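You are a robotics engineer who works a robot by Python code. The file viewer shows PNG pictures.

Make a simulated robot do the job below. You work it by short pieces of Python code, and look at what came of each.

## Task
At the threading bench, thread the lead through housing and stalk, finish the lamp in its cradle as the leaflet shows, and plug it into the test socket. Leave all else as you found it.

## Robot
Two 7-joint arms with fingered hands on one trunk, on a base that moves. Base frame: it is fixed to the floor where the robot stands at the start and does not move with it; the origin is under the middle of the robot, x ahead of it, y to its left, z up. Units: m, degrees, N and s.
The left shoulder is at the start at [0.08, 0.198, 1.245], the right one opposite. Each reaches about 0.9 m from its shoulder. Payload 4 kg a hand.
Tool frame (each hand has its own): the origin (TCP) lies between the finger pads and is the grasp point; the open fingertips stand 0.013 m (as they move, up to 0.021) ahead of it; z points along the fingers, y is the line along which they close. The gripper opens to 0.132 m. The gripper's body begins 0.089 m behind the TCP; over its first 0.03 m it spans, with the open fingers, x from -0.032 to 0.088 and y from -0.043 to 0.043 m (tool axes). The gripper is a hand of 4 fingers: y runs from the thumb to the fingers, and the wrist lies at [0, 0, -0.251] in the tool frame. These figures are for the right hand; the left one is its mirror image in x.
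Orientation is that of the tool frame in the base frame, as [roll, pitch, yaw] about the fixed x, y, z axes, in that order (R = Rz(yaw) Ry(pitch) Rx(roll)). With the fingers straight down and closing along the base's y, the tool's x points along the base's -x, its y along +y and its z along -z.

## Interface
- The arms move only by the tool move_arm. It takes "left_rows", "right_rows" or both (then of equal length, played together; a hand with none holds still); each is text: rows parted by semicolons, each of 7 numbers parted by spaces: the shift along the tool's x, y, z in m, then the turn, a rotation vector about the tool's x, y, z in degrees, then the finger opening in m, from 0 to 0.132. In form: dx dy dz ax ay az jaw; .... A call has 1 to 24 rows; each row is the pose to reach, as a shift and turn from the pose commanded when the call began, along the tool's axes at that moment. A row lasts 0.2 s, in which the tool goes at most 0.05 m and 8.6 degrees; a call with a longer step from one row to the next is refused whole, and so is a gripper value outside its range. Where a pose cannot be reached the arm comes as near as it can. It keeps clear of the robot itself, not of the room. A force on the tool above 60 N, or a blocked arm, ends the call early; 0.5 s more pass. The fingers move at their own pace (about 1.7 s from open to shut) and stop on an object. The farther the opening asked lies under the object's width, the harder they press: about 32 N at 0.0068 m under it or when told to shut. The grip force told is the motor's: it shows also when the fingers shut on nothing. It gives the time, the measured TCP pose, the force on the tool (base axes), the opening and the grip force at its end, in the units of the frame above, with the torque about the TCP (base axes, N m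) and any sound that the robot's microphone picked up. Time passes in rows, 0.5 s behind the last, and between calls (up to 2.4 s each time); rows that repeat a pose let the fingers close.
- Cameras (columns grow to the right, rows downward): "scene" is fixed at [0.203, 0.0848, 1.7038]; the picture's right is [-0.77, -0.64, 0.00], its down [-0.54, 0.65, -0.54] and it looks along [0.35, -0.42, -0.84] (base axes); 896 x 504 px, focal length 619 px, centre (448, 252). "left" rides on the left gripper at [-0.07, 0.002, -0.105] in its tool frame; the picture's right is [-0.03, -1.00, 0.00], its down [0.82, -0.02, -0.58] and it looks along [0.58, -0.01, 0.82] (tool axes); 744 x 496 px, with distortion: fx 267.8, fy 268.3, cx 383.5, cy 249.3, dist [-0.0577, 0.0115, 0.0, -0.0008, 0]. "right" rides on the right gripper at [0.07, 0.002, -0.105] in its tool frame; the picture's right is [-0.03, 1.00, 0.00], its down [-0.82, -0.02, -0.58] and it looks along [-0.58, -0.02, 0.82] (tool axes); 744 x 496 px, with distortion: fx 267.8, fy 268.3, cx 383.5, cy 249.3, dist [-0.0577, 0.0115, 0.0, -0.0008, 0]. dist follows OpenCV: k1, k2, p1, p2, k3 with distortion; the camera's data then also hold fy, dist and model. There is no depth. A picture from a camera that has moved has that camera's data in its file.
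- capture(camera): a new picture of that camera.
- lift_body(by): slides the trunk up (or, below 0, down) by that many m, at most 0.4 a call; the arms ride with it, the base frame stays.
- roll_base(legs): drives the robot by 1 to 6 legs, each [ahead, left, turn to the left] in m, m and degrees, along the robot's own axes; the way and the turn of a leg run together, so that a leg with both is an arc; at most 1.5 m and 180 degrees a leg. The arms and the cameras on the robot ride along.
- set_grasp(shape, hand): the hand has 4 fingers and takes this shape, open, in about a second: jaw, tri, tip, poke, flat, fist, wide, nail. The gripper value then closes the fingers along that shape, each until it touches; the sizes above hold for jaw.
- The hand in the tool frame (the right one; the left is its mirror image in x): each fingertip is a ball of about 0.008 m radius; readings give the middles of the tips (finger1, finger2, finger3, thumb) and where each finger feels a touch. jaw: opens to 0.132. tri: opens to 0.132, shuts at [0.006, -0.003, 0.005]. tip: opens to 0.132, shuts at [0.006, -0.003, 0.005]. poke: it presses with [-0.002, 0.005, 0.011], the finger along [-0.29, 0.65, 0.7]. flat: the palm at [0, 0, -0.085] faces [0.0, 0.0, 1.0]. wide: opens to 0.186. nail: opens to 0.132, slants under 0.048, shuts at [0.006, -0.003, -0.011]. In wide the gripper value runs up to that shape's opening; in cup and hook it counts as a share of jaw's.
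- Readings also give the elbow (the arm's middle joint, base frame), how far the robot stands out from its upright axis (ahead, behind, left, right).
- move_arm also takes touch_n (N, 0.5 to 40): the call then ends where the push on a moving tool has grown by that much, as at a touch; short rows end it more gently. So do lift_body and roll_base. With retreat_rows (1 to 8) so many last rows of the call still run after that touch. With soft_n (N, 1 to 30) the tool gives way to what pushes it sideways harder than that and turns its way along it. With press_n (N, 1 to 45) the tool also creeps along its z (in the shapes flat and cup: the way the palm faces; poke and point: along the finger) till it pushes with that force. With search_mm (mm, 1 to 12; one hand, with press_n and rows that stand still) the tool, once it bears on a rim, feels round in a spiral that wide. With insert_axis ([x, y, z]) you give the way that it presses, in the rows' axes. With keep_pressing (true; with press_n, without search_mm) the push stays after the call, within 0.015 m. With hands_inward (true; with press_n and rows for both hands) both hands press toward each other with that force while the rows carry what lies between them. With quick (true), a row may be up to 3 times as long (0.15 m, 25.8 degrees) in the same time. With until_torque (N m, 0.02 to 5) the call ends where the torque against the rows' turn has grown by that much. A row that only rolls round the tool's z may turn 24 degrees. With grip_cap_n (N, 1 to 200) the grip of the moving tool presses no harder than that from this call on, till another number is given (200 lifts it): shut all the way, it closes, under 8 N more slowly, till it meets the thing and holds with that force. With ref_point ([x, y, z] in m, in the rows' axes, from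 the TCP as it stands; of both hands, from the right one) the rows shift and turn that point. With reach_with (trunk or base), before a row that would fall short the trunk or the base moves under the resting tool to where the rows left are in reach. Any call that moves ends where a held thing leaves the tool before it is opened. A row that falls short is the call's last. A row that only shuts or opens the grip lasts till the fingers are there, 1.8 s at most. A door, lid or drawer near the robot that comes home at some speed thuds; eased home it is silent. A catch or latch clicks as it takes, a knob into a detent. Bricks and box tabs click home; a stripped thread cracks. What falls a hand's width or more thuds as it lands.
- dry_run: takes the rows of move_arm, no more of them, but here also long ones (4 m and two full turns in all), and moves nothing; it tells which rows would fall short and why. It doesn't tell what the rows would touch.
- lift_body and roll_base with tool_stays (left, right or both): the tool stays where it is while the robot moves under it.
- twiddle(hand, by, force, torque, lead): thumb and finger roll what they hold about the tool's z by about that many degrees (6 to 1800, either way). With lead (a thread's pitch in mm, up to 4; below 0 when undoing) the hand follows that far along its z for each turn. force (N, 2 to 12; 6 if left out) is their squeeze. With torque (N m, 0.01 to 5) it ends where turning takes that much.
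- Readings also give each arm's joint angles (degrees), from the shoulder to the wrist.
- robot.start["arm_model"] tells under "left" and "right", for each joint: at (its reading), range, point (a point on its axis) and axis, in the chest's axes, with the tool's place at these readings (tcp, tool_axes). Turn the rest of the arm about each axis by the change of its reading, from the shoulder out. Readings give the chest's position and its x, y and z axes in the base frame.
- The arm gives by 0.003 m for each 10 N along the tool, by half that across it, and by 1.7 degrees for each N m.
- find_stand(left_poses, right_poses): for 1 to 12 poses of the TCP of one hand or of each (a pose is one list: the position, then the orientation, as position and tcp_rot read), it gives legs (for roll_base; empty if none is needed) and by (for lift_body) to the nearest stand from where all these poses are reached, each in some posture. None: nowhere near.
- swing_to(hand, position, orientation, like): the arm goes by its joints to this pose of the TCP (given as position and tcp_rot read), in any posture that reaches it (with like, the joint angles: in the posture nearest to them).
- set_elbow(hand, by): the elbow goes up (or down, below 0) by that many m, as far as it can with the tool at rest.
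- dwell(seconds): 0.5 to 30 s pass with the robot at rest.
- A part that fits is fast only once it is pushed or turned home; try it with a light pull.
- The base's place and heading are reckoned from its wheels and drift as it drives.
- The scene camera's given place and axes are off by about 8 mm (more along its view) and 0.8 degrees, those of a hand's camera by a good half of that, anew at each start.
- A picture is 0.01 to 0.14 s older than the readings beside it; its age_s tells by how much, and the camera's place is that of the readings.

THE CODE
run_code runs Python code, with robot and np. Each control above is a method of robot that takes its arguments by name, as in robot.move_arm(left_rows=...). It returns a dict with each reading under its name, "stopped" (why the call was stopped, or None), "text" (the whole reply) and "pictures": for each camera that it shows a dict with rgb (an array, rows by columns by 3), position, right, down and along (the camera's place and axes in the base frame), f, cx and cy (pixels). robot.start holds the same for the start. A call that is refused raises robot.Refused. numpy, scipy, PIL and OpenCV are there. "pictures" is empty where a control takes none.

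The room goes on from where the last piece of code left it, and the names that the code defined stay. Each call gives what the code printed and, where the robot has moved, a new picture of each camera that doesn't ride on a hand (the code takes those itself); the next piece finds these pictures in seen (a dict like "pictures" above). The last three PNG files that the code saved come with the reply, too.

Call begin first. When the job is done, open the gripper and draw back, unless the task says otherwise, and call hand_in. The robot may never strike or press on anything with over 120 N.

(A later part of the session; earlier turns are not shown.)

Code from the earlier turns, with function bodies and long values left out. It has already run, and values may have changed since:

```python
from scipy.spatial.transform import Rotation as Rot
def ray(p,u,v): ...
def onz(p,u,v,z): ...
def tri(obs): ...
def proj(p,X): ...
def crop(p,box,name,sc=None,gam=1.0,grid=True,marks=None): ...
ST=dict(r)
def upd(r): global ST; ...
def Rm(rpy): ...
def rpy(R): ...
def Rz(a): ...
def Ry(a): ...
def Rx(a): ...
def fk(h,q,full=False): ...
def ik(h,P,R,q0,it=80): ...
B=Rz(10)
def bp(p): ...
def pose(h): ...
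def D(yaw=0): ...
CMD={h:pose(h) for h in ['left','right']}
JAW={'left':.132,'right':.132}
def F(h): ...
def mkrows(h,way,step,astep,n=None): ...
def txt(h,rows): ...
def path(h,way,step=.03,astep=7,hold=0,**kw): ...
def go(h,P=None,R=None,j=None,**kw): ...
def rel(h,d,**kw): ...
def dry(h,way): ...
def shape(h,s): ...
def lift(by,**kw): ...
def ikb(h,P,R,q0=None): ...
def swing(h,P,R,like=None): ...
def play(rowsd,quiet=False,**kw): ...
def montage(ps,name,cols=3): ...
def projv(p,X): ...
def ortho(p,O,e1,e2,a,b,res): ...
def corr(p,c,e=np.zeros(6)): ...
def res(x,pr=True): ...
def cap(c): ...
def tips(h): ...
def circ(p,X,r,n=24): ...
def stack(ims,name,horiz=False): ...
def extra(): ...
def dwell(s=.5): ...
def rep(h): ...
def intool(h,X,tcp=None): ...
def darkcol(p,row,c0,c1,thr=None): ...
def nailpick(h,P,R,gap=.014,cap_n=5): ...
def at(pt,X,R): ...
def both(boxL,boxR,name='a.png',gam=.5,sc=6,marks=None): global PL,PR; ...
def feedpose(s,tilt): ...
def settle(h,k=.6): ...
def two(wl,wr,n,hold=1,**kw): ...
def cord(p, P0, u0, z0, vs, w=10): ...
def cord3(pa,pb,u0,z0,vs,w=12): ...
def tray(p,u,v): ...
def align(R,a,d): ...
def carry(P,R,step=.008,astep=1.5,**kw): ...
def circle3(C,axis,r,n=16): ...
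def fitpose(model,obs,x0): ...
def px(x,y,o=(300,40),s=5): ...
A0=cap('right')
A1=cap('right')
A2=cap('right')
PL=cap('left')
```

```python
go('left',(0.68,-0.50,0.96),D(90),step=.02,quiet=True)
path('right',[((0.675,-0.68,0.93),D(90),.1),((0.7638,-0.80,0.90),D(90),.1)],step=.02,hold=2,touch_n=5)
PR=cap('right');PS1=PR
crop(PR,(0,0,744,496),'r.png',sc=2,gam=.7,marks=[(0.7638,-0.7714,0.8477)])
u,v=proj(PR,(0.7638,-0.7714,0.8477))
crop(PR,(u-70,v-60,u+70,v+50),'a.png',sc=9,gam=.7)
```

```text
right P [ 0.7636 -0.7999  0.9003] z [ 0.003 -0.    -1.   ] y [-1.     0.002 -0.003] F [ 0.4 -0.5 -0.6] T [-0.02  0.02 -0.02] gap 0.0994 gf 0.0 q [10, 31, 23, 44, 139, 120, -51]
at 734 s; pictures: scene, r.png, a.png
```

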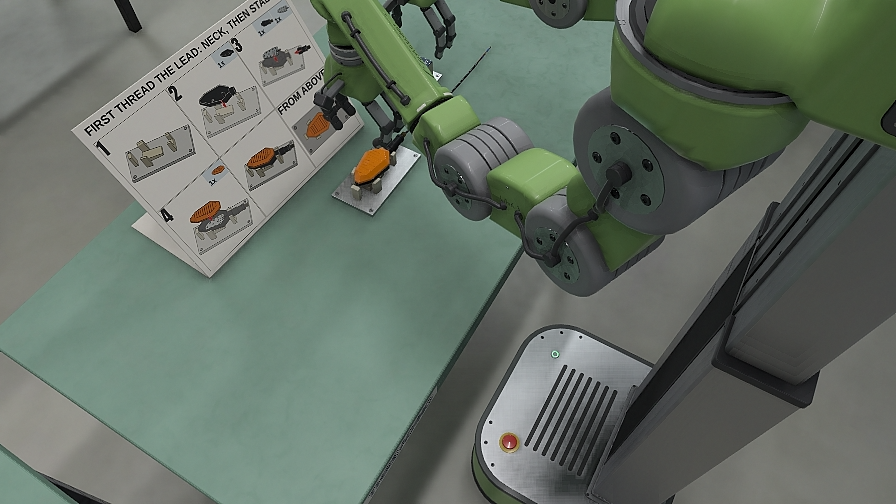

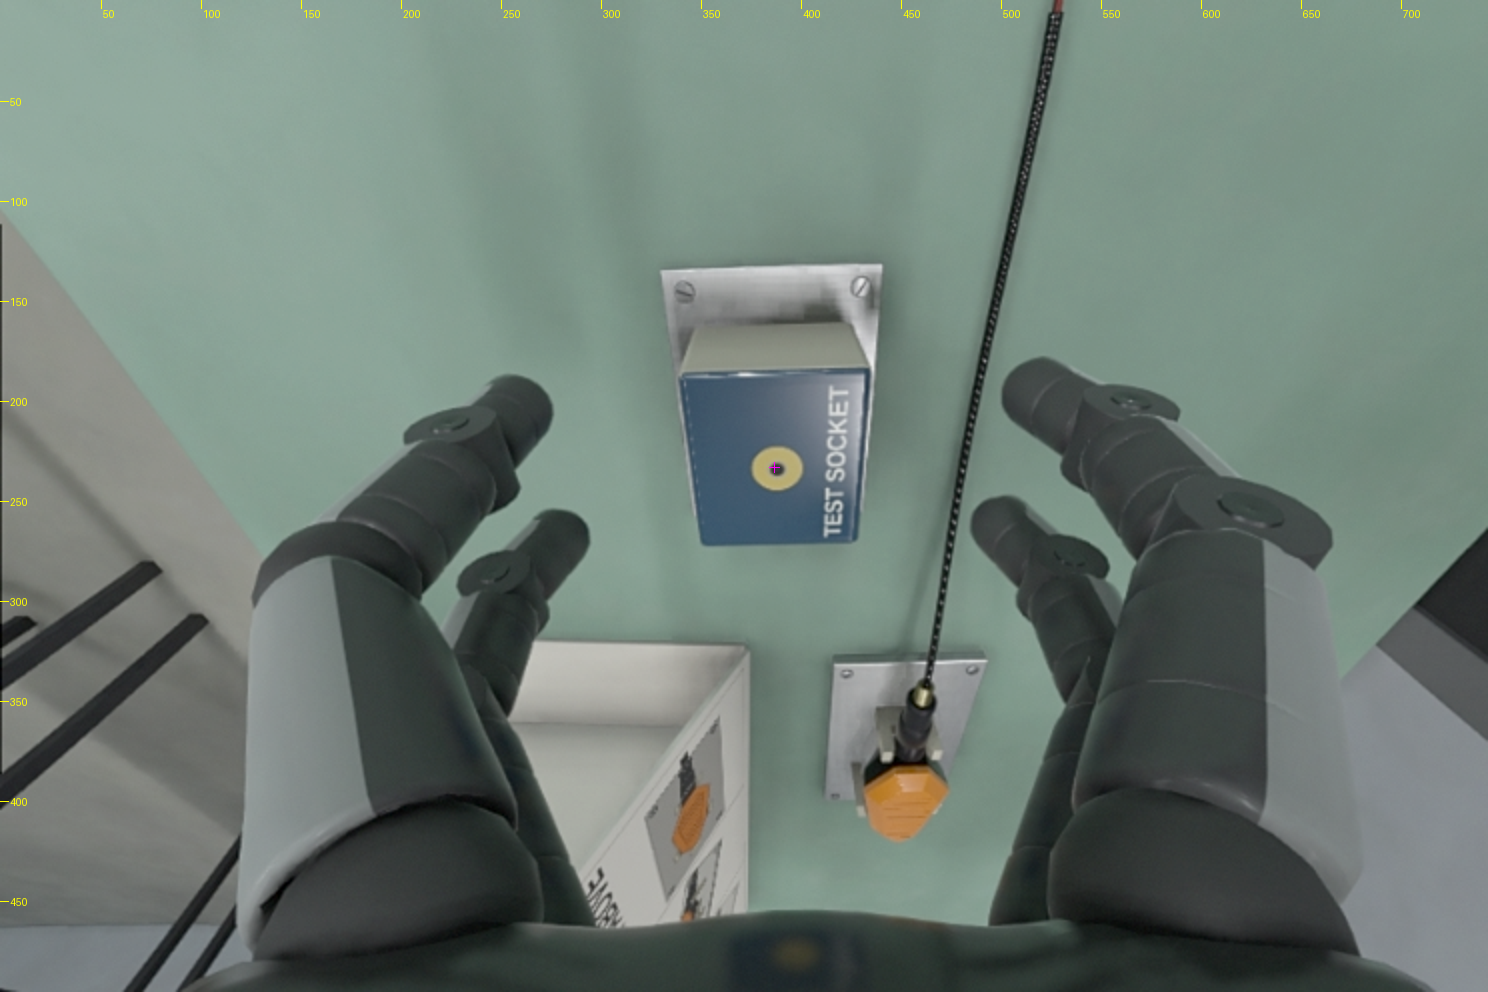

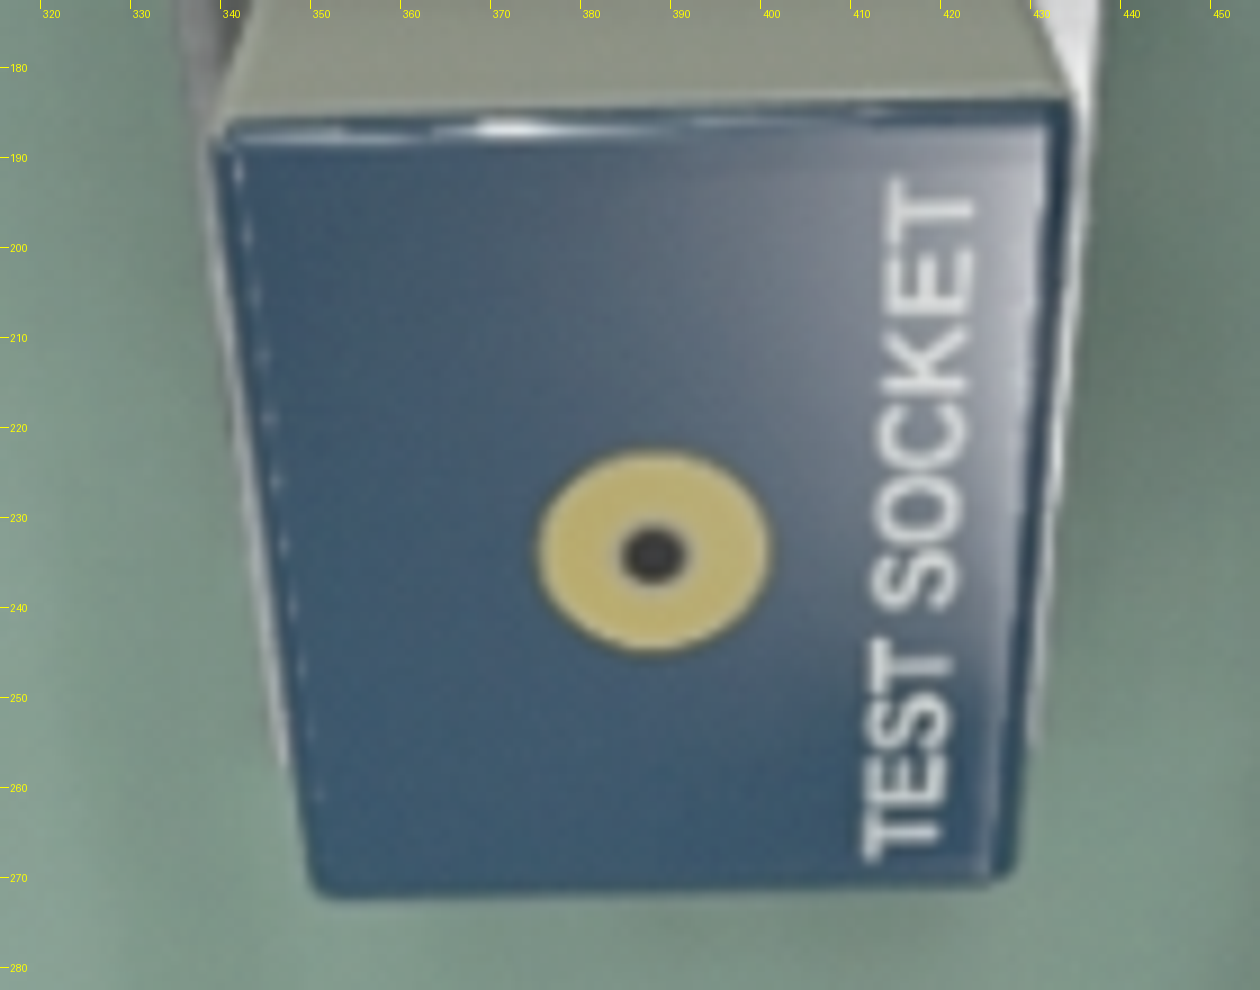

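```python
print(onz(PS1,388.1,234.1,.8477))
am=robot.start['arm_model']['right']
print([ (j['at'],j['range']) for j in am['joints']] if 'joints' in am else am)
```

```text
[ 0.7629 -0.7708  0.8477]
{'at': [32.05, -38.61, 94.32, 62.4, 105.85, 163.87, -16.2], 'range': [[-107.0, 107.0], [-66.0, 124.0], [-26.0, 95.0], [2.0, 147.0], [-164.0, 164.0], [-164.0, 164.0], [-172.0, 172.0]], 'point': [[0.0778, -0.196, 0.1005], [0.0779, -0.1962, 0.0005], [-0.0107, -0.1407, -0.131], [0.1242, -0.2252, -0.1955], [0.2116, -0.2798, -0.1811], [0.3666, -0.3768, -0.0829], [0.3668, -0.3769, -0.1529]], 'axis': [[0.0017, -0.0011, -1.0], [-0.5306, -0.8476, 0.0001], [-0.5306, -0.8476, 0.0001], [-0.5306, -0.8476, 0.0001], [0.7469, -0.4675, 0.4729], [0.833, -0.2424, -0.4975], [0.0029, -0.0012, -1.0]], 'slides': [False, False, False, False, False, False, False], 'tcp': [0.3673, -0.3771, -0.3343], 'tool_axes': [[-1.0, 0.0002, -0.0029], [0.0002, 1.0, -0.0011], [0.0029, -0.0012, -1.0]]}
at 734 s; pictures: none, as the robot has not moved
```

```python
SK=np.array([0.7633,-0.7711,0.8477])
def RH(az): return Rz(az)@Rx(90)@D(-90)   # az=0: fingers point +v ; az=-90: point +u
print(RH(0).round(2))
for q0 in ([10,31,23,44,139,120,-51],[10,31,23,44,139,120,129],[10,31,23,44,139,120,-171]):
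    print('pick',ikb('right',(0.675,-0.912,0.80),D(-90),q0))
q=[10,31,23,44,139,120,129]
for az in (20,0,-20,-40,-60,-80,-100):
    for q0 in (q,[10,31,23,44,60,60,129],[10,31,23,44,-60,60,0],[10,31,23,44,0,-60,0]):
        print(az,ikb('right',SK+[0,0,.045],RH(az),q0))
```

```text
[[-0.  1.  0.]
 [ 0.  0.  1.]
 [ 1.  0. -0.]]
pick (array([  11.0072,   -6.6147,   69.8568,    2.    ,  134.9139,   58.766 , -172.    ]), np.float64(0.12521493227720462))
pick (array([ 25.0582,  21.9682,  18.3838,  46.5769, 146.9054, 105.0858, 121.8469]), np.float64(9.69280312036716e-05))
pick (array([  11.0072,   -6.6147,   69.8568,    2.    ,  134.9139,   58.766 , -172.    ]), np.float64(0.12521493227720457))
20 (array([ 29.1401,  49.5506,  -0.5576,  20.6619, 164.    , 164.    ,  69.7049]), np.float64(0.1460941608265396))
20 (array([  29.1611,   64.2665,  -18.9439,   10.2717, -164.    ,  134.8262,   87.7364]), np.float64(0.1408155340207935))
20 (array([  29.2795,   64.103 ,  -18.4987,   10.2765, -164.    ,  134.0719,   88.0915]), np.float64(0.13947781144605442))
20 (array([  28.8965,   51.3078,   -3.6384,   19.1415,  119.2654, -149.8713,   22.4478]), np.float64(0.14018343350363865))
0 (array([ 31.8474,  59.0455, -21.5336,  33.8293, 164.    , 164.    ,  73.9409]), np.float64(0.13943859464691577))
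0 (array([  31.7818,   61.3087,  -15.9796,    8.5465, -163.8403,  142.6456,   82.7607]), np.float64(0.12727013952159758))
0 (array([  31.7888,   62.0181,  -16.3336,    7.6181, -163.3962,  141.2152,   83.3904]), np.float64(0.12483816044913328))
0 (array([  32.2834,   51.3663,  -10.3217,   21.3445,  114.6764, -134.5714,   12.5722]), np.float64(0.11001160119974547))
-20 (array([ 34.4704,  57.2627, -24.9308,  44.1577, 164.    , 164.    ,  81.2606]), np.float64(0.15809528771267678))
-20 (array([  34.3173,   60.6334,  -17.7291,    4.1462, -140.0128,  117.0711,   96.8441]), np.float64(0.06311845405958921))
-20 (array([  34.2704,   39.9065,   -7.2381,   31.4533, -140.2193,  122.6085,  110.5829]), np.float64(0.06534345659907005))
-20 (array([  34.2837,   58.9857,  -17.39  ,    7.1064,  119.6236, -118.8897,   -2.3677]), np.float64(0.06566064430336664))
-40 (array([ 36.115 ,  47.798 , -20.6712,  61.562 , 164.    , 164.    ,  97.3052]), np.float64(0.195959751247264))
-40 (array([  34.6321,   49.8378,  -14.8994,   12.0537, -118.0631,  102.212 ,  105.049 ]), np.float64(0.011706510862048767))
-40 (array([  34.6401,   38.9638,   -9.1704,   26.0147, -118.6094,  101.5226,  114.1157]), np.float64(0.01155360841880769))
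-40 (array([  34.6484,   50.1491,  -15.0134,   11.5676,  125.5819, -102.3038,  -11.6036]), np.float64(0.011768674393210983))
-60 (array([ 22.2012,  26.9074, -17.8525, 114.6777, 164.    , 127.3805, 172.    ]), np.float64(0.22344981566786049))
-60 (array([ 31.2082,  14.9146,  -2.6693,  54.6631, -98.7641,  75.088 , 132.9524]), np.float64(8.931373744000515e-06))
-60 (array([ 31.2045,   3.5246,  33.7214,  20.8264, -95.6707,  77.7732, 122.5501]), np.float64(8.584879104812374e-05))
-60 (array([ 31.2115,   8.2188,  13.6515,  42.845 , 124.5292, -75.6778,  -7.1621]), np.float64(9.418188129256334e-05))
-80 (array([ 23.1431,  23.3631, -15.8941, 116.8768, 164.    , 122.2555, 172.    ]), np.float64(0.23955131945412894))
-80 (array([ 21.2731,  -3.3275,   9.5618,  63.1636, -70.7796,  42.8564, 132.7668]), np.float64(0.00021611867582559065))
-80 (array([ 21.2783, -14.2122,  39.326 ,  37.6107, -65.1781,  47.2116, 122.7768]), np.float64(9.142467348434685e-05))
-80 (array([ 21.2803,  -1.6575,   5.7843,  65.756 , 130.6773, -42.5601, -24.2911]), np.float64(9.188601162423527e-05))
-100 (array([ 23.9049,  20.0527, -14.5396, 119.0166, 164.    , 116.6003, 172.    ]), np.float64(0.2681555129229149))
-100 (array([  5.4674, -10.1818,  16.7984,  62.2441,   5.9599,  25.0769,  72.218 ]), np.float64(0.00024077400388262276))
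-100 (array([  5.3679, -12.7658,  23.0669,  57.4346,   5.5165,  26.3876,  72.0547]), np.float64(9.763976447601746e-05))
-100 (array([  5.3682,   5.222 , -15.7909,  81.7399,   8.5572,  22.5009,  70.8805]), np.float64(9.918128733181528e-05))
at 734 s; pictures: none, as the robot has not moved
```

```python
S=cap('scene')
print('edge',onz(S,520,255,.8),onz(S,362,500,.8))
qp,e=ikb('right',(0.675,-0.912,0.80),D(-90),[25,22,18,46,33,-105,8]);print(qp,e)
from scipy.spatial.transform import Slerp
q=qp
def fkb(h,q):
    p,R,pts,axs=fk(h,q,True);return B.T@p,B.T@R,[B.T@x for x in pts],[B.T@a for a in axs]
for az in (-55,-65,-75):
    q=qp
    sl=Slerp([0,1],Rot.from_matrix([D(-90),RH(az)]))
    for t in np.linspace(0,1,6):
        P=np.array([0.675,-0.90,0.88])*(1-t)+(SK+[0,0,.08])*t
        q,e=ikb('right',P,sl(t).as_matrix(),q)
        p,R,pts,axs=fkb('right',q)
        print(az,round(t,1),q.round(0),round(e,4),'wrist',pts[5].round(3),'ax5',axs[4].round(2),'ax6',axs[5].round(2))
    q,e=ikb('right',SK+[0,0,.03],RH(az),q);p,R,pts,axs=fkb('right',q)
    print(' end',q.round(0),round(e,4),'elbow',pts[3].round(3),'wrist',pts[5].round(3),'ax5',axs[4].round(2),'ax6',axs[5].round(2))
```

```text
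edge [ 0.3932 -0.5151  0.8   ] [ 0.4052 -0.0459  0.8   ]
[  25.0684   21.979    18.451    46.4658   33.1716 -105.0688    8.105 ] 3.9962088034791196e-05
-55 0.0 [  24.   15.   31.   54.   44. -125.   20.] 0.0 wrist [ 0.675 -0.9    1.131] ax5 [ 0.9  -0.4   0.18] ax6 [ 0.3  -0.81 -0.5 ]
-55 0.2 [  29.   14.   33.   53.   61. -122.   24.] 0.0002 wrist [ 0.65  -0.942  1.128] ax5 [ 0.86 -0.48  0.16] ax6 [ 0.33 -0.67 -0.66]
-55 0.4 [  34.   11.   33.   52.   75. -114.   25.] 0.0002 wrist [ 0.62 -0.97  1.1 ] ax5 [ 0.82 -0.56  0.1 ] ax6 [ 0.36 -0.52 -0.78]
-55 0.6 [  37.    9.   30.   51.   88. -104.   22.] 0.0002 wrist [ 0.591 -0.977  1.052] ax5 [ 0.8 -0.6 -0. ] ax6 [ 0.38 -0.32 -0.87]
-55 0.8 [ 37.   7.  25.  50. 102. -92.  15.] 0.0 wrist [ 0.568 -0.959  0.992] ax5 [ 0.79 -0.59 -0.15] ax6 [ 0.4  -0.08 -0.91]
-55 1.0 [ 33.   7.  18.  47. 121. -82.   3.] 0.0 wrist [ 0.557 -0.915  0.928] ax5 [ 0.8  -0.51 -0.32] ax6 [ 0.44  0.25 -0.86]
 end [ 33.  19.   6.  32. 127. -84. -10.] 0.0001 elbow [ 0.355 -0.786  1.07 ] wrist [ 0.557 -0.915  0.878] ax5 [ 0.71 -0.46 -0.53] ax6 [ 0.33  0.41 -0.85]
-65 0.0 [  24.   15.   31.   54.   44. -125.   20.] 0.0 wrist [ 0.675 -0.9    1.131] ax5 [ 0.9  -0.4   0.18] ax6 [ 0.3  -0.81 -0.5 ]
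-65 0.2 [  29.   12.   34.   55.   60. -120.   25.] 0.0003 wrist [ 0.643 -0.938  1.128] ax5 [ 0.86 -0.48  0.18] ax6 [ 0.33 -0.69 -0.65]
-65 0.4 [  34.    7.   34.   57.   73. -110.   25.] 0.0003 wrist [ 0.606 -0.96   1.099] ax5 [ 0.82 -0.55  0.13] ax6 [ 0.36 -0.55 -0.75]
-65 0.6 [ 36.   3.  31.  59.  84. -97.  22.] 0.0 wrist [ 0.571 -0.959  1.05 ] ax5 [ 0.8  -0.59  0.03] ax6 [ 0.37 -0.38 -0.85]
-65 0.8 [ 35.  -1.  26.  59.  98. -81.  14.] 0.0 wrist [ 0.546 -0.931  0.99 ] ax5 [ 0.81 -0.58 -0.11] ax6 [ 0.4  -0.14 -0.91]
-65 1.0 [ 29.  -1.  18.  58. 119. -66.  -1.] 0.0 wrist [ 0.535 -0.877  0.928] ax5 [ 0.84 -0.47 -0.27] ax6 [ 0.44  0.23 -0.87]
 end [ 29.   8.   9.  46. 127. -69. -13.] 0.0 elbow [ 0.313 -0.752  1.048] wrist [ 0.535 -0.877  0.878] ax5 [ 0.78 -0.44 -0.45] ax6 [ 0.37  0.39 -0.84]
-75 0.0 [  24.   15.   31.   54.   44. -125.   20.] 0.0 wrist [ 0.675 -0.9    1.131] ax5 [ 0.9  -0.4   0.18] ax6 [ 0.3  -0.81 -0.5 ]
-75 0.2 [  29.   10.   34.   57.   59. -118.   25.] 0.0 wrist [ 0.636 -0.934  1.127] ax5 [ 0.86 -0.48  0.19] ax6 [ 0.33 -0.7  -0.63]
-75 0.4 [  34.    3.   34.   61.   70. -106.   26.] 0.0 wrist [ 0.593 -0.949  1.097] ax5 [ 0.82 -0.55  0.15] ax6 [ 0.35 -0.59 -0.73]
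-75 0.6 [ 36.  -3.  31.  65.  80. -89.  23.] 0.0 wrist [ 0.554 -0.938  1.048] ax5 [ 0.81 -0.58  0.06] ax6 [ 0.36 -0.44 -0.82]
-75 0.8 [ 33.  -7.  25.  67.  93. -68.  13.] 0.0 wrist [ 0.527 -0.9    0.988] ax5 [ 0.83 -0.54 -0.08] ax6 [ 0.38 -0.2  -0.9 ]
-75 1.0 [ 24.  -6.  15.  67. 119. -48.  -9.] 0.0001 wrist [ 0.52  -0.836  0.928] ax5 [ 0.88 -0.4  -0.24] ax6 [ 0.45  0.26 -0.86]
 end [ 24.   2.   7.  57. 131. -53. -22.] 0.0 elbow [ 0.281 -0.727  1.036] wrist [ 0.52  -0.836  0.878] ax5 [ 0.83 -0.38 -0.41] ax6 [ 0.4   0.44 -0.81]
at 734 s; pictures: none, as the robot has not moved
```

```python
go('left',(0.60,-0.30,0.93),D(90),step=.03)
S=cap('scene')
p,R,pts,axs=fkb('left',ST['left_joint angles'])
W=pts[5];print(W,axs[4].round(2),axs[5].round(2),axs[6].round(2))
marks=[W]+[W+axs[5]*s for s in (.02,.04,.06,.08,.1)]+[W-axs[4]*s for s in (.05,.1,.15)]+[W+axs[6]*s for s in (.05,.1,.15,.2,.25)]
u,v=proj(S,W)
crop(S,(u-130,max(0,v-100),u+170,v+140),'a.png',sc=4,gam=.8,marks=marks)
print([proj(S,m).round(0) for m in marks])
```

```text
left P [ 0.5992 -0.3     0.9309] z [-0.005 -0.003 -1.   ] y [-1.     0.002  0.005] F [0.2 0.2 0.2] T [-0.02  0.01 -0.01] gap 0.06 gf 0.1 q [1, -19, 61, 70, 122, 146, -59]
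[ 0.5996 -0.2994  1.184 ] [-0.93 -0.01 -0.37] [-0.74  0.45  0.5 ] [0. 0. 1.]
[array([306., 136.]), array([310., 140.]), array([314., 144.]), array([319., 148.]), array([324., 152.]), array([329., 157.]), array([269., 110.]), array([232.,  84.]), array([195.,  57.]), array([297., 103.]), array([286.,  66.]), array([274.,  23.]), array([260., -26.]), array([244., -83.])]
at 737 s; pictures: scene, a.png
```

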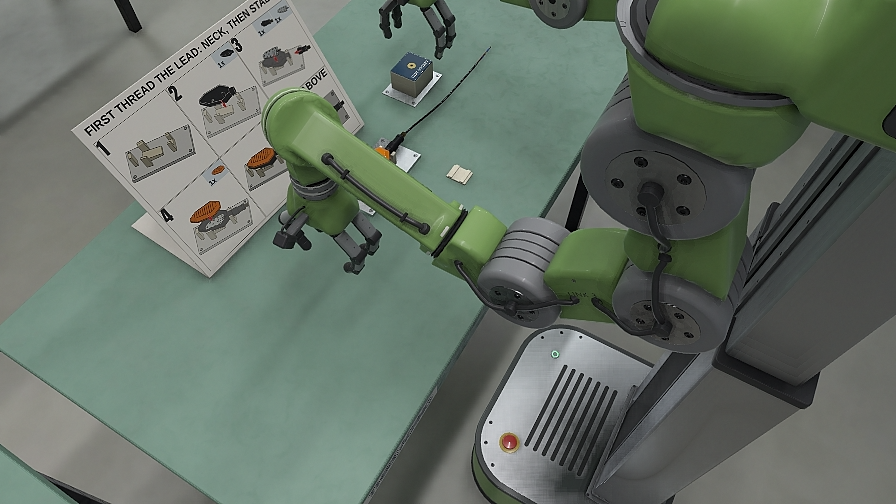

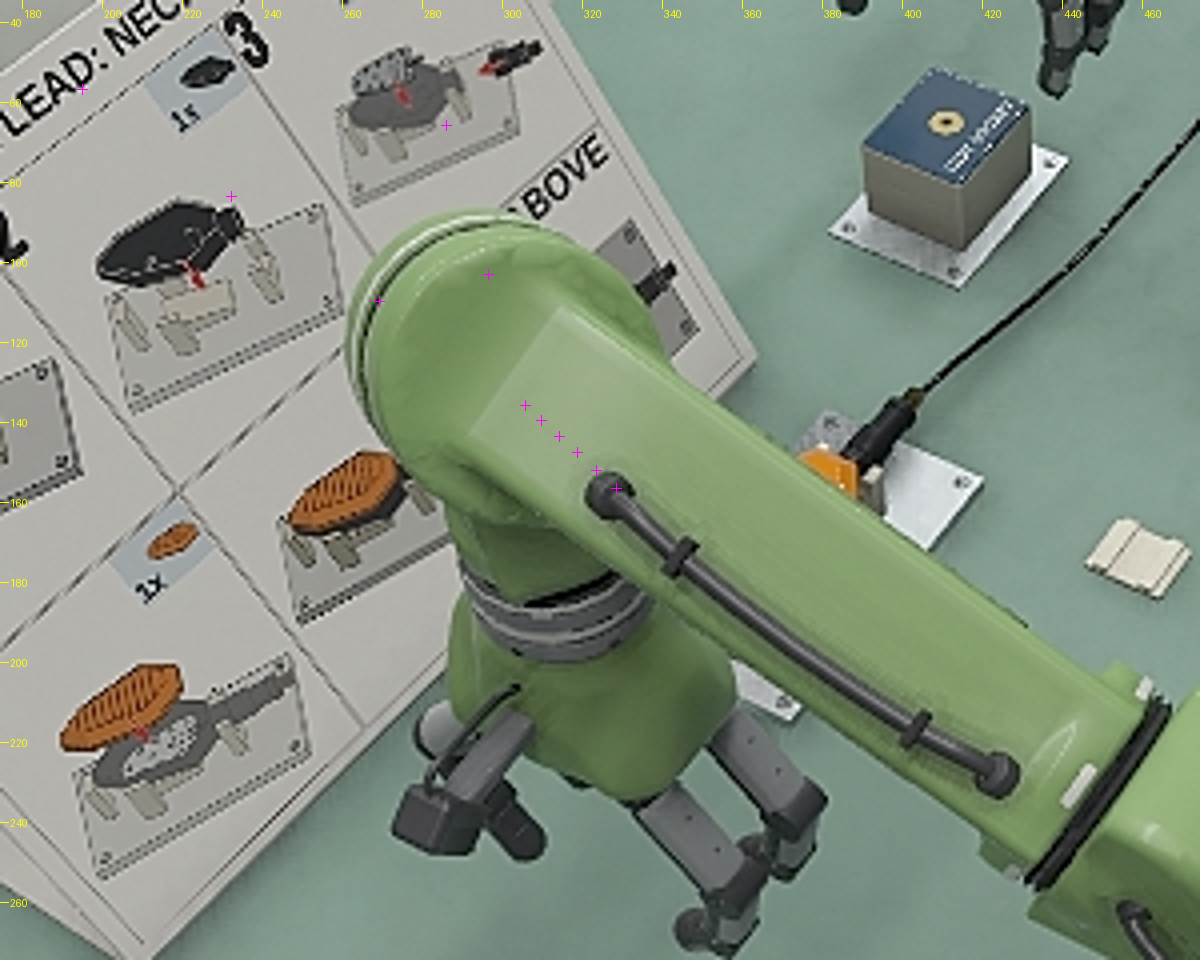

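```python
path('right',[((0.74,-0.84,0.96),D(90),.06)],step=.03,hold=1)
q0=np.array(ST['right_joint angles'])
Pm=np.array([0.80,-0.86,1.03]);Rm=RH(-70)
q1,e=ikb('right',Pm,Rm,[24,-6,15,67,119,-48,-9]);print(q1.round(0),e)
for t in np.linspace(0,1,9):
    p,R,pts,axs=fkb('right',q0*(1-t)+q1*t);print(p.round(3),R[:,2].round(2),R[:,0].round(2),pts[5].round(2))
```

```text
right P [ 0.7388 -0.839   0.9613] z [ 0.003 -0.    -1.   ] y [-1.     0.002 -0.003] F [-0.2  1.3 -0.2] T [-0.04  0.05  0.03] gap 0.0588 gf 0.0 q [15, 24, 36, 46, 130, 135, -65]
[ 36.   4.  23.  63. 108. -65.  18.] 0.00015764609618041463
[ 0.738 -0.838  0.964] [ 0.01 -0.   -1.  ] [-0. -1.  0.] [ 0.74 -0.84  1.21]
[ 0.753 -0.948  0.957] [ 0.13 -0.36 -0.92] [-0.03 -0.93  0.36] [ 0.72 -0.86  1.19]
[ 0.774 -1.035  0.982] [ 0.28 -0.63 -0.72] [-0.08 -0.77  0.64] [ 0.7  -0.88  1.16]
[ 0.798 -1.086  1.026] [ 0.46 -0.76 -0.45] [-0.13 -0.56  0.82] [ 0.68 -0.89  1.14]
[ 0.823 -1.096  1.071] [ 0.64 -0.75 -0.18] [-0.18 -0.37  0.91] [ 0.66 -0.91  1.12]
[ 0.843 -1.067  1.103] [ 0.81 -0.58  0.04] [-0.21 -0.23  0.95] [ 0.64 -0.92  1.09]
[ 0.851 -1.009  1.108] [ 0.94 -0.31  0.15] [-0.2  -0.14  0.97] [ 0.61 -0.93  1.07]
[ 0.839 -0.935  1.083] [0.99 0.02 0.13] [-0.13 -0.08  0.99] [ 0.59 -0.94  1.05]
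[ 0.8  -0.86  1.03] [ 0.94  0.34 -0.  ] [0. 0. 1.] [ 0.56 -0.95  1.03]
at 738 s; pictures: scene
```

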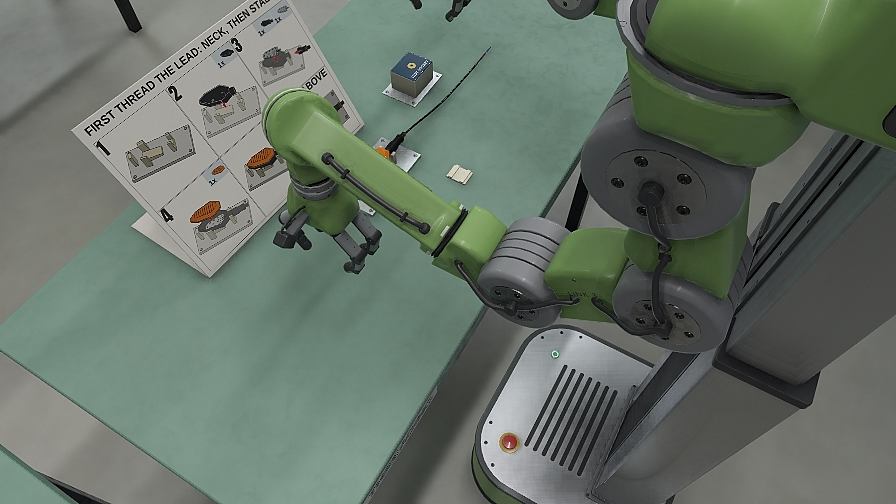

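```python
go('left',(0.60,-0.45,1.0),Rx(-45)@D(90),j=.13,step=.03,hold=3)
PL=cap('left');crop(PL,(0,0,744,496),'a.png',sc=2,gam=.8,marks=[(0.82,-1.1,1.07),(0.82,-1.1,.8)])
```

```text
Traceback (most recent call last):
  File "code6", line 55, in go
    def go(h,P=None,R=None,j=None,**kw): return path(h,[(P,R,j)],**kw)
                                                ~~~~^^^^^^^^^^^^^^^^^^
  File "code6", line 54, in path
    return play({h:rows},**kw)
  File "code8", line 12, in play
    print('SHORT',h,pose(h)[0]-CMD[h][0]);CMD[h]=pose(h);off=True
                    ~~~~^^^
  File "code6", line 8, in pose
    def pose(h): return B.T@np.array(ST[h+'_position']),B.T@Rm(ST[h+'_tcp_rot'])
                                                            ~~^^^^^^^^^^^^^^^^^^
TypeError: 'numpy.ndarray' object is not callable
at 740 s; pictures: scene
```

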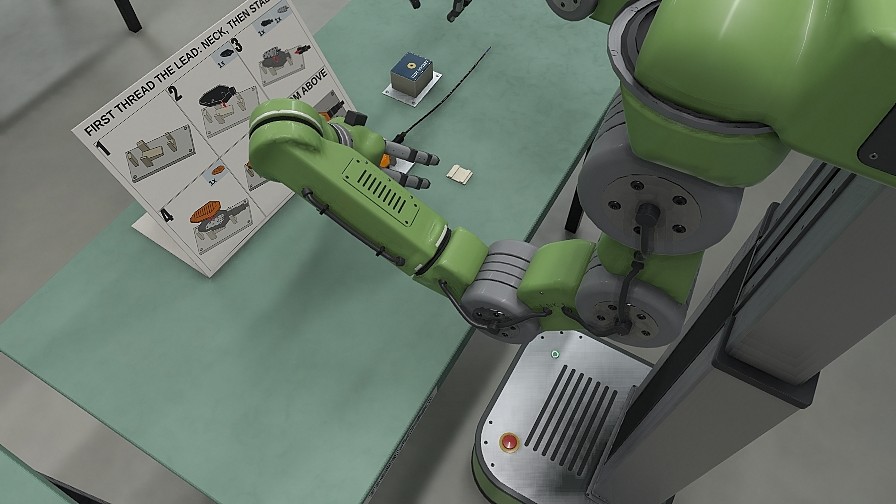

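```python
def Rm(r): return Rot.from_euler('xyz',r,degrees=True).as_matrix()
print(ST['text'][-900:])
CMD['left']=pose('left');JAW['left']=.13;rep('left');rep('right')
PL=cap('left');crop(PL,(0,0,744,496),'a.png',sc=2,gam=.8,marks=[(0.82,-1.1,1.07),(0.82,-1.1,.8)])
```

```text
roached as far as the arm can: row 7 (row 7: joint 5 at its end (1 is at the shoulder); short by 0.006 m and 2.0 degrees)
right_position: [0.873, -0.698, 0.9618]
right_tcp_rot: [-179.8, 0.0, -80.1]
right_wrist_force: [0.0, -0.6, 0.2]
right_torque: [-0.01, 0.0, 0.0]
right_finger_gap: 0.0599
right_finger_force: 0.0
right_shape: jaw
right_fingertips: [[0.0176, 0.0382, 0.005], [-0.0181, 0.038, 0.0046], [-0.0184, -0.0382, 0.0046], [0.0171, -0.0381, 0.0049]]
right_joint angles: [15.1, 22.3, 45.2, 39.7, 128.8, 136.2, -66.0]
right_elbow: [0.5674, -0.6736, 1.1575]
left joints allow a turn about the tool's z of: [120.0, -220.0]
trunk travel left (down, up): [-0.775, 0.065]
robot x, y, heading: [0.2262, -0.4704, 9.9]
stands out: [0.671, 0.275, 0.286, 0.432]
chest position: [0.2269, -0.472, 1.3438]
chest axes: [[0.9847, 0.1744, -0.0024], [-0.1744, 0.9847, 0.0004], [0.0025, 0.0, 1.0]]
stops so far: 1
left P [ 0.5999 -0.4456  0.9987] z [-0.003 -0.683 -0.73 ] y [-1.     0.003  0.001] F [-0.1  0.1 -0.1] T [ 0.03  0.   -0.04] gap 0.1301 gf 0.1 q [5, -8, 41, 88, 164, 154, -46]
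right P [ 0.7385 -0.839   0.9618] z [ 0.003 -0.    -1.   ] y [-1.     0.002 -0.003] F [-0.1 -0.6  0.2] T [-0.01  0.    0.  ] gap 0.0599 gf 0.0 q [15, 22, 45, 40, 129, 136, -66]
at 740 s; pictures: a.png
```

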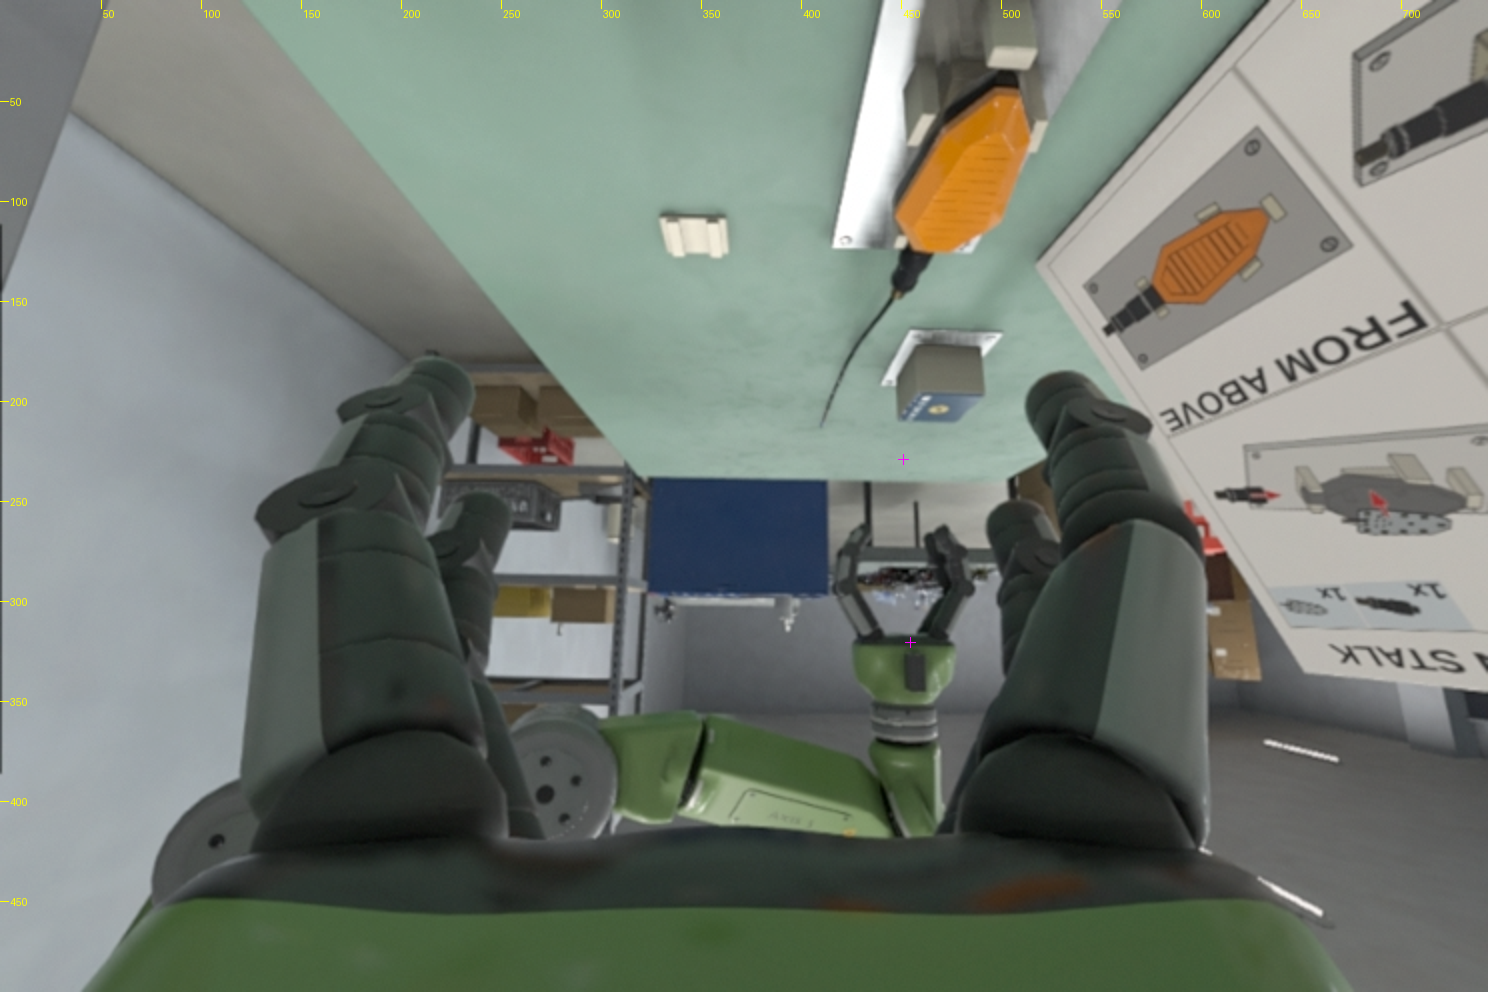

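```python
go('left',(0.60,-0.42,0.98),Rx(-20)@D(90),step=.03,quiet=True)
q0=np.array(ST['right_joint angles'])
Pmid=np.array([0.80,-0.86,1.03]);Rmid=RH(-70)
q1,e=ikb('right',Pmid,Rmid,[24,-6,15,67,119,-48,-9])
way=[]
for t in (.125,.25,.375,.5):
    p,R,pts,axs=fkb('right',q0*(1-t)+q1*t);way.append((p+np.array([0,.1*t,.02]),R,.06))
path('right',way,step=.03,astep=6,hold=1)
```

```text
right P [ 0.8215 -1.0479  1.0987] z [ 0.637 -0.756 -0.151] y [-0.74  -0.545 -0.395] F [-0.3 -0.   0.3] T [-0.01  0.02  0.02] gap 0.0599 gf 0.1 q [20, 12, 27, 69, 117, 46, -30]
at 745 s; pictures: scene
```

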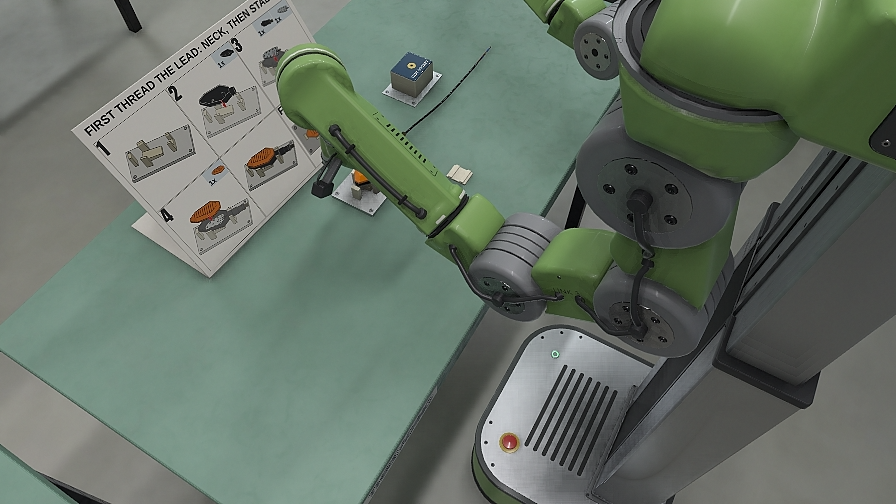

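```python
q0=np.array(ST['right_joint angles'])
q1,e=ikb('right',Pmid,Rmid,np.r_[q0[:4],110,-60,15]);print(q0,q1.round(0),e)
for t in np.linspace(0,1,5):
    p,R,pts,axs=fkb('right',q0*(1-t)+q1*t);print(p.round(3))
if abs(q0[5])<70 and e<1e-3:
    swing('right',Pmid,Rmid,like=q1)
```

```text
[ 19.7  11.6  26.7  69.4 117.   46.4 -30.1] [ 36.   3.  23.  66. 106. -65.  21.] 6.838424495914286e-05
[ 0.819 -1.047  1.099]
[ 0.837 -1.037  1.136]
[ 0.848 -0.991  1.138]
[ 0.839 -0.926  1.101]
[ 0.8  -0.86  1.03]
code136:6: UserWarning: Gimbal lock detected. Setting third angle to zero since it is not possible to uniquely determine all angles.
  swing('right',Pmid,Rmid,like=q1)
right P [ 0.8001 -0.8606  1.0301] z [ 0.942  0.335 -0.002] y [ 0.335 -0.942 -0.003] F [ 0.2 -0.   0.3] T [ 0.   -0.03  0.03] gap 0.06 gf 0.0 q [36, 2, 25, 65, 106, -65, 21]
at 748 s; pictures: scene
```

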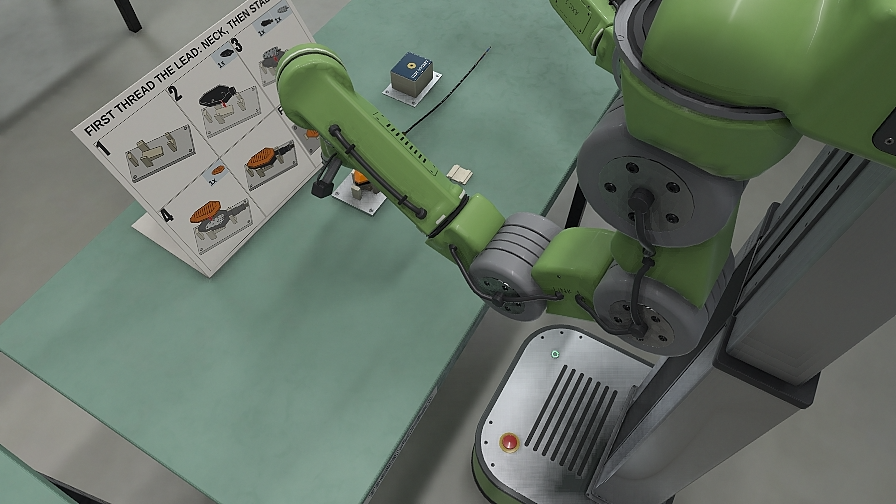

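```python
import warnings;warnings.filterwarnings('ignore')
path('right',[((0.675,-0.905,0.90),D(-90),.06)],step=.02,astep=6,hold=1,touch_n=6)
shape('right','nail')
go('right',(0.675,-0.912,0.85),D(-90),j=.07,step=.01,hold=4)
PR=cap('right');PA=PR
crop(PR,(0,0,744,496),'r.png',sc=2,gam=.7)
crop(PR,(320,130,440,300),'a.png',sc=7,gam=.7)
```

```text
right P [ 0.6765 -0.9049  0.9002] z [-0.002  0.    -1.   ] y [ 1.    -0.002 -0.002] F [ 0.2 -0.2  0.3] T [ 0.01  0.04 -0.05] gap 0.06 gf 0.1 q [24, 16, 31, 58, 50, -134, 26]
right P [ 0.6757 -0.9138  0.8491] z [ 0. -0. -1.] y [ 1.    -0.002  0.   ] F [-0.6 -0.1  1.2] T [ 0.01 -0.05 -0.04] gap 0.0699 gf 0.1 q [25, 19, 24, 56, 42, -122, 17]
at 759 s; pictures: scene, r.png, a.png
```

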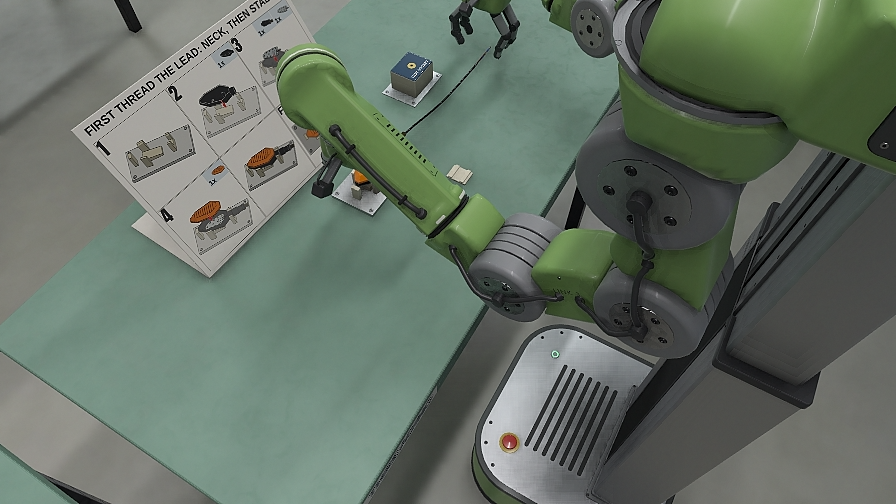

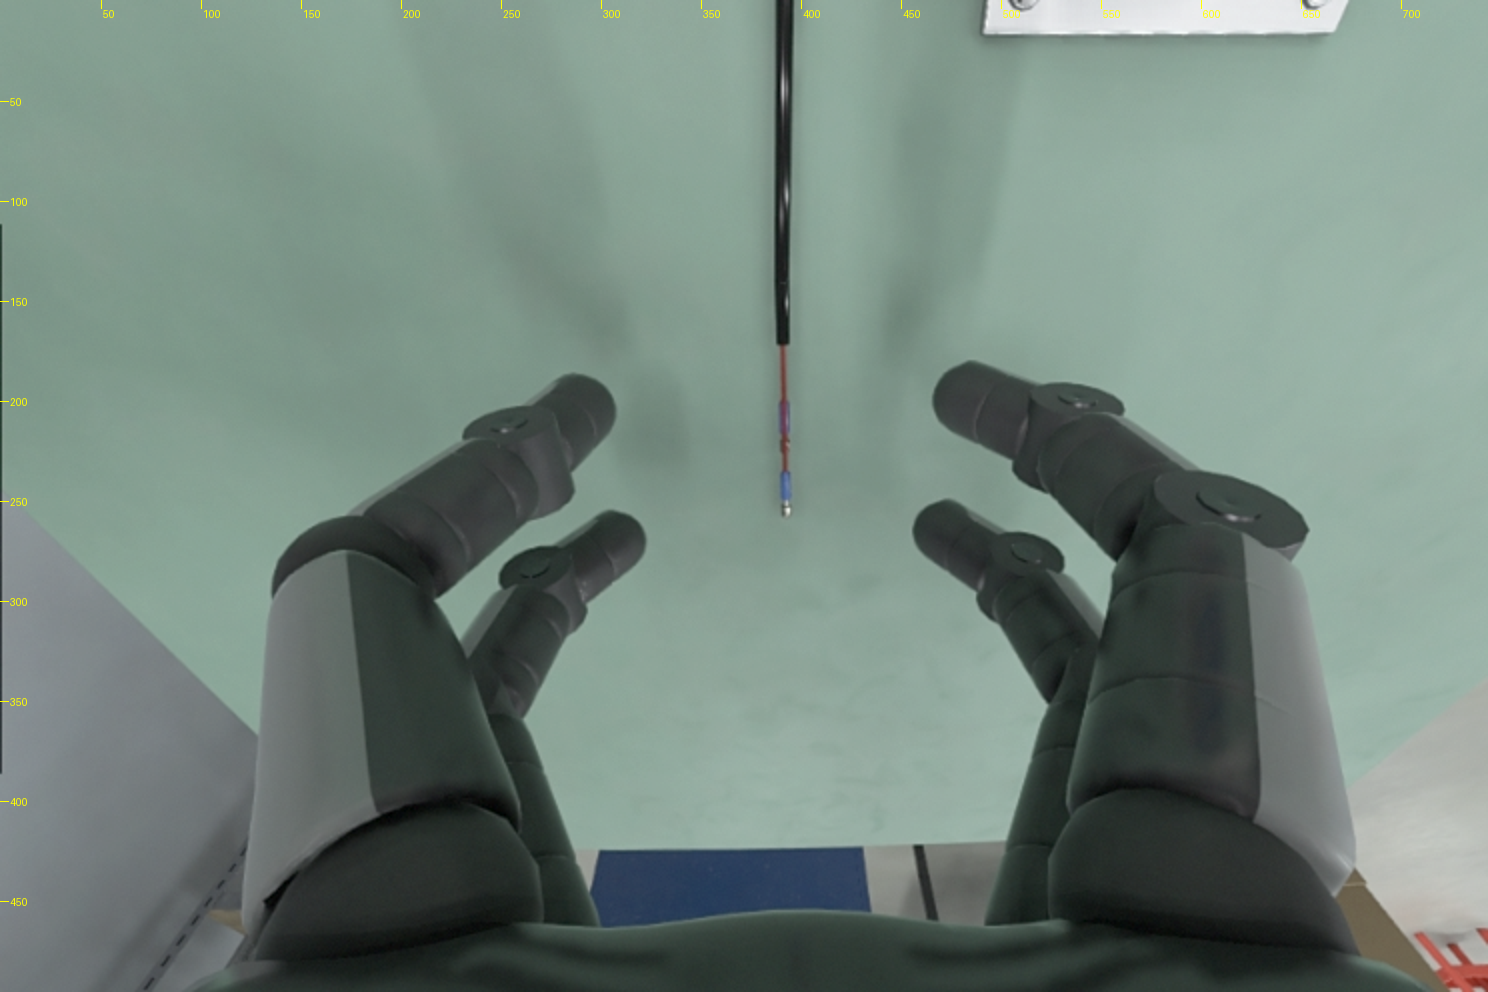

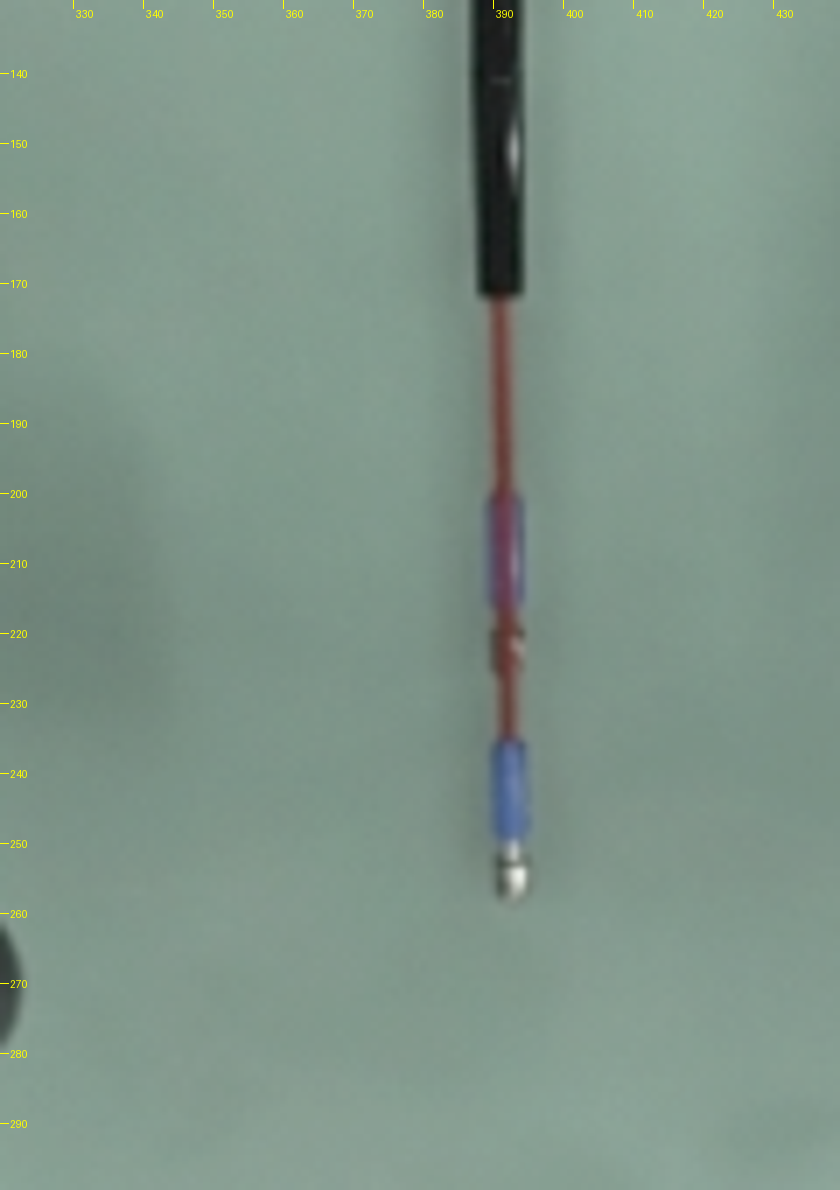

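```python
pts_={}
for n,uv in dict(tip=(392.8,258.0),bul=(392.6,249.5),sl=(392.3,235.3),b2=(392,226),s2=(391.7,200),sheath=(391,172),mark=(390.6,141),far=(391.3,100),far2=(392,20)).items():
    pts_[n]=onz(PA,*uv,.802);print(n,pts_[n],round(np.linalg.norm(pts_[n]-pts_['tip']),4), intool('right',pts_[n],PA['tcp']))
print(CMD['right'][0],PA['tcp'][0])
```

```text
tip [ 0.6781 -0.9578  0.802 ] 0.0 [-0.044   0.0025  0.0471]
bul [ 0.678  -0.9504  0.802 ] 0.0074 [-0.0366  0.0024  0.0471]
sl [ 0.678  -0.9388  0.802 ] 0.019 [-0.025   0.0024  0.0471]
b2 [ 0.6779 -0.9317  0.802 ] 0.0262 [-0.0179  0.0023  0.0471]
s2 [ 0.6781 -0.9133  0.802 ] 0.0446 [0.0006 0.0024 0.0471]
sheath [ 0.678  -0.8957  0.802 ] 0.0621 [0.0181 0.0023 0.0471]
mark [ 0.6781 -0.8785  0.802 ] 0.0794 [0.0354 0.0024 0.0471]
far [ 0.6789 -0.8585  0.802 ] 0.0993 [0.0553 0.0031 0.0471]
far2 [ 0.6799 -0.8265  0.802 ] 0.1313 [0.0873 0.0041 0.0471]
[ 0.675 -0.912  0.85 ] [ 0.6757 -0.9138  0.8491]
at 759 s; pictures: none, as the robot has not moved
```

```python
nailpick('right',(0.6774,-0.909),D(-90),gap=.014,cap_n=5)
extra()
dwell(1);rep('right')
PR=cap('right');crop(PR,(300,120,480,340),'a.png',sc=6,gam=.6)
```

```text
right P [ 0.6776 -0.9097  0.796 ] z [-0.    -0.002 -1.   ] y [ 1.    -0.003 -0.   ] F [1.3 0.2 2.5] T [-0.01 -0.01 -0.06] gap 0.0014 gf 5.1 q [25, 23, 16, 51, 35, -108, 10]
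  > right_touch: [[0.0177, 0.0012, -0.007], [-0.0194, 0.0027, -0.0059], [-0.0173, -0.0021, -0.0056], [0.0181, -0.0033, -0.0083]]
  > right_touch: [[0.0177, 0.0012, -0.007], [-0.0194, 0.0027, -0.0059], [-0.0173, -0.0021, -0.0056], [0.0181, -0.0033, -0.0083]]
right P [ 0.6776 -0.9097  0.796 ] z [-0.    -0.002 -1.   ] y [ 1.    -0.003 -0.   ] F [0.2 1.  2.8] T [-0.01  0.    0.  ] gap 0.0014 gf 4.7 q [25, 23, 16, 51, 35, -108, 10]
at 765 s; pictures: scene, a.png
```

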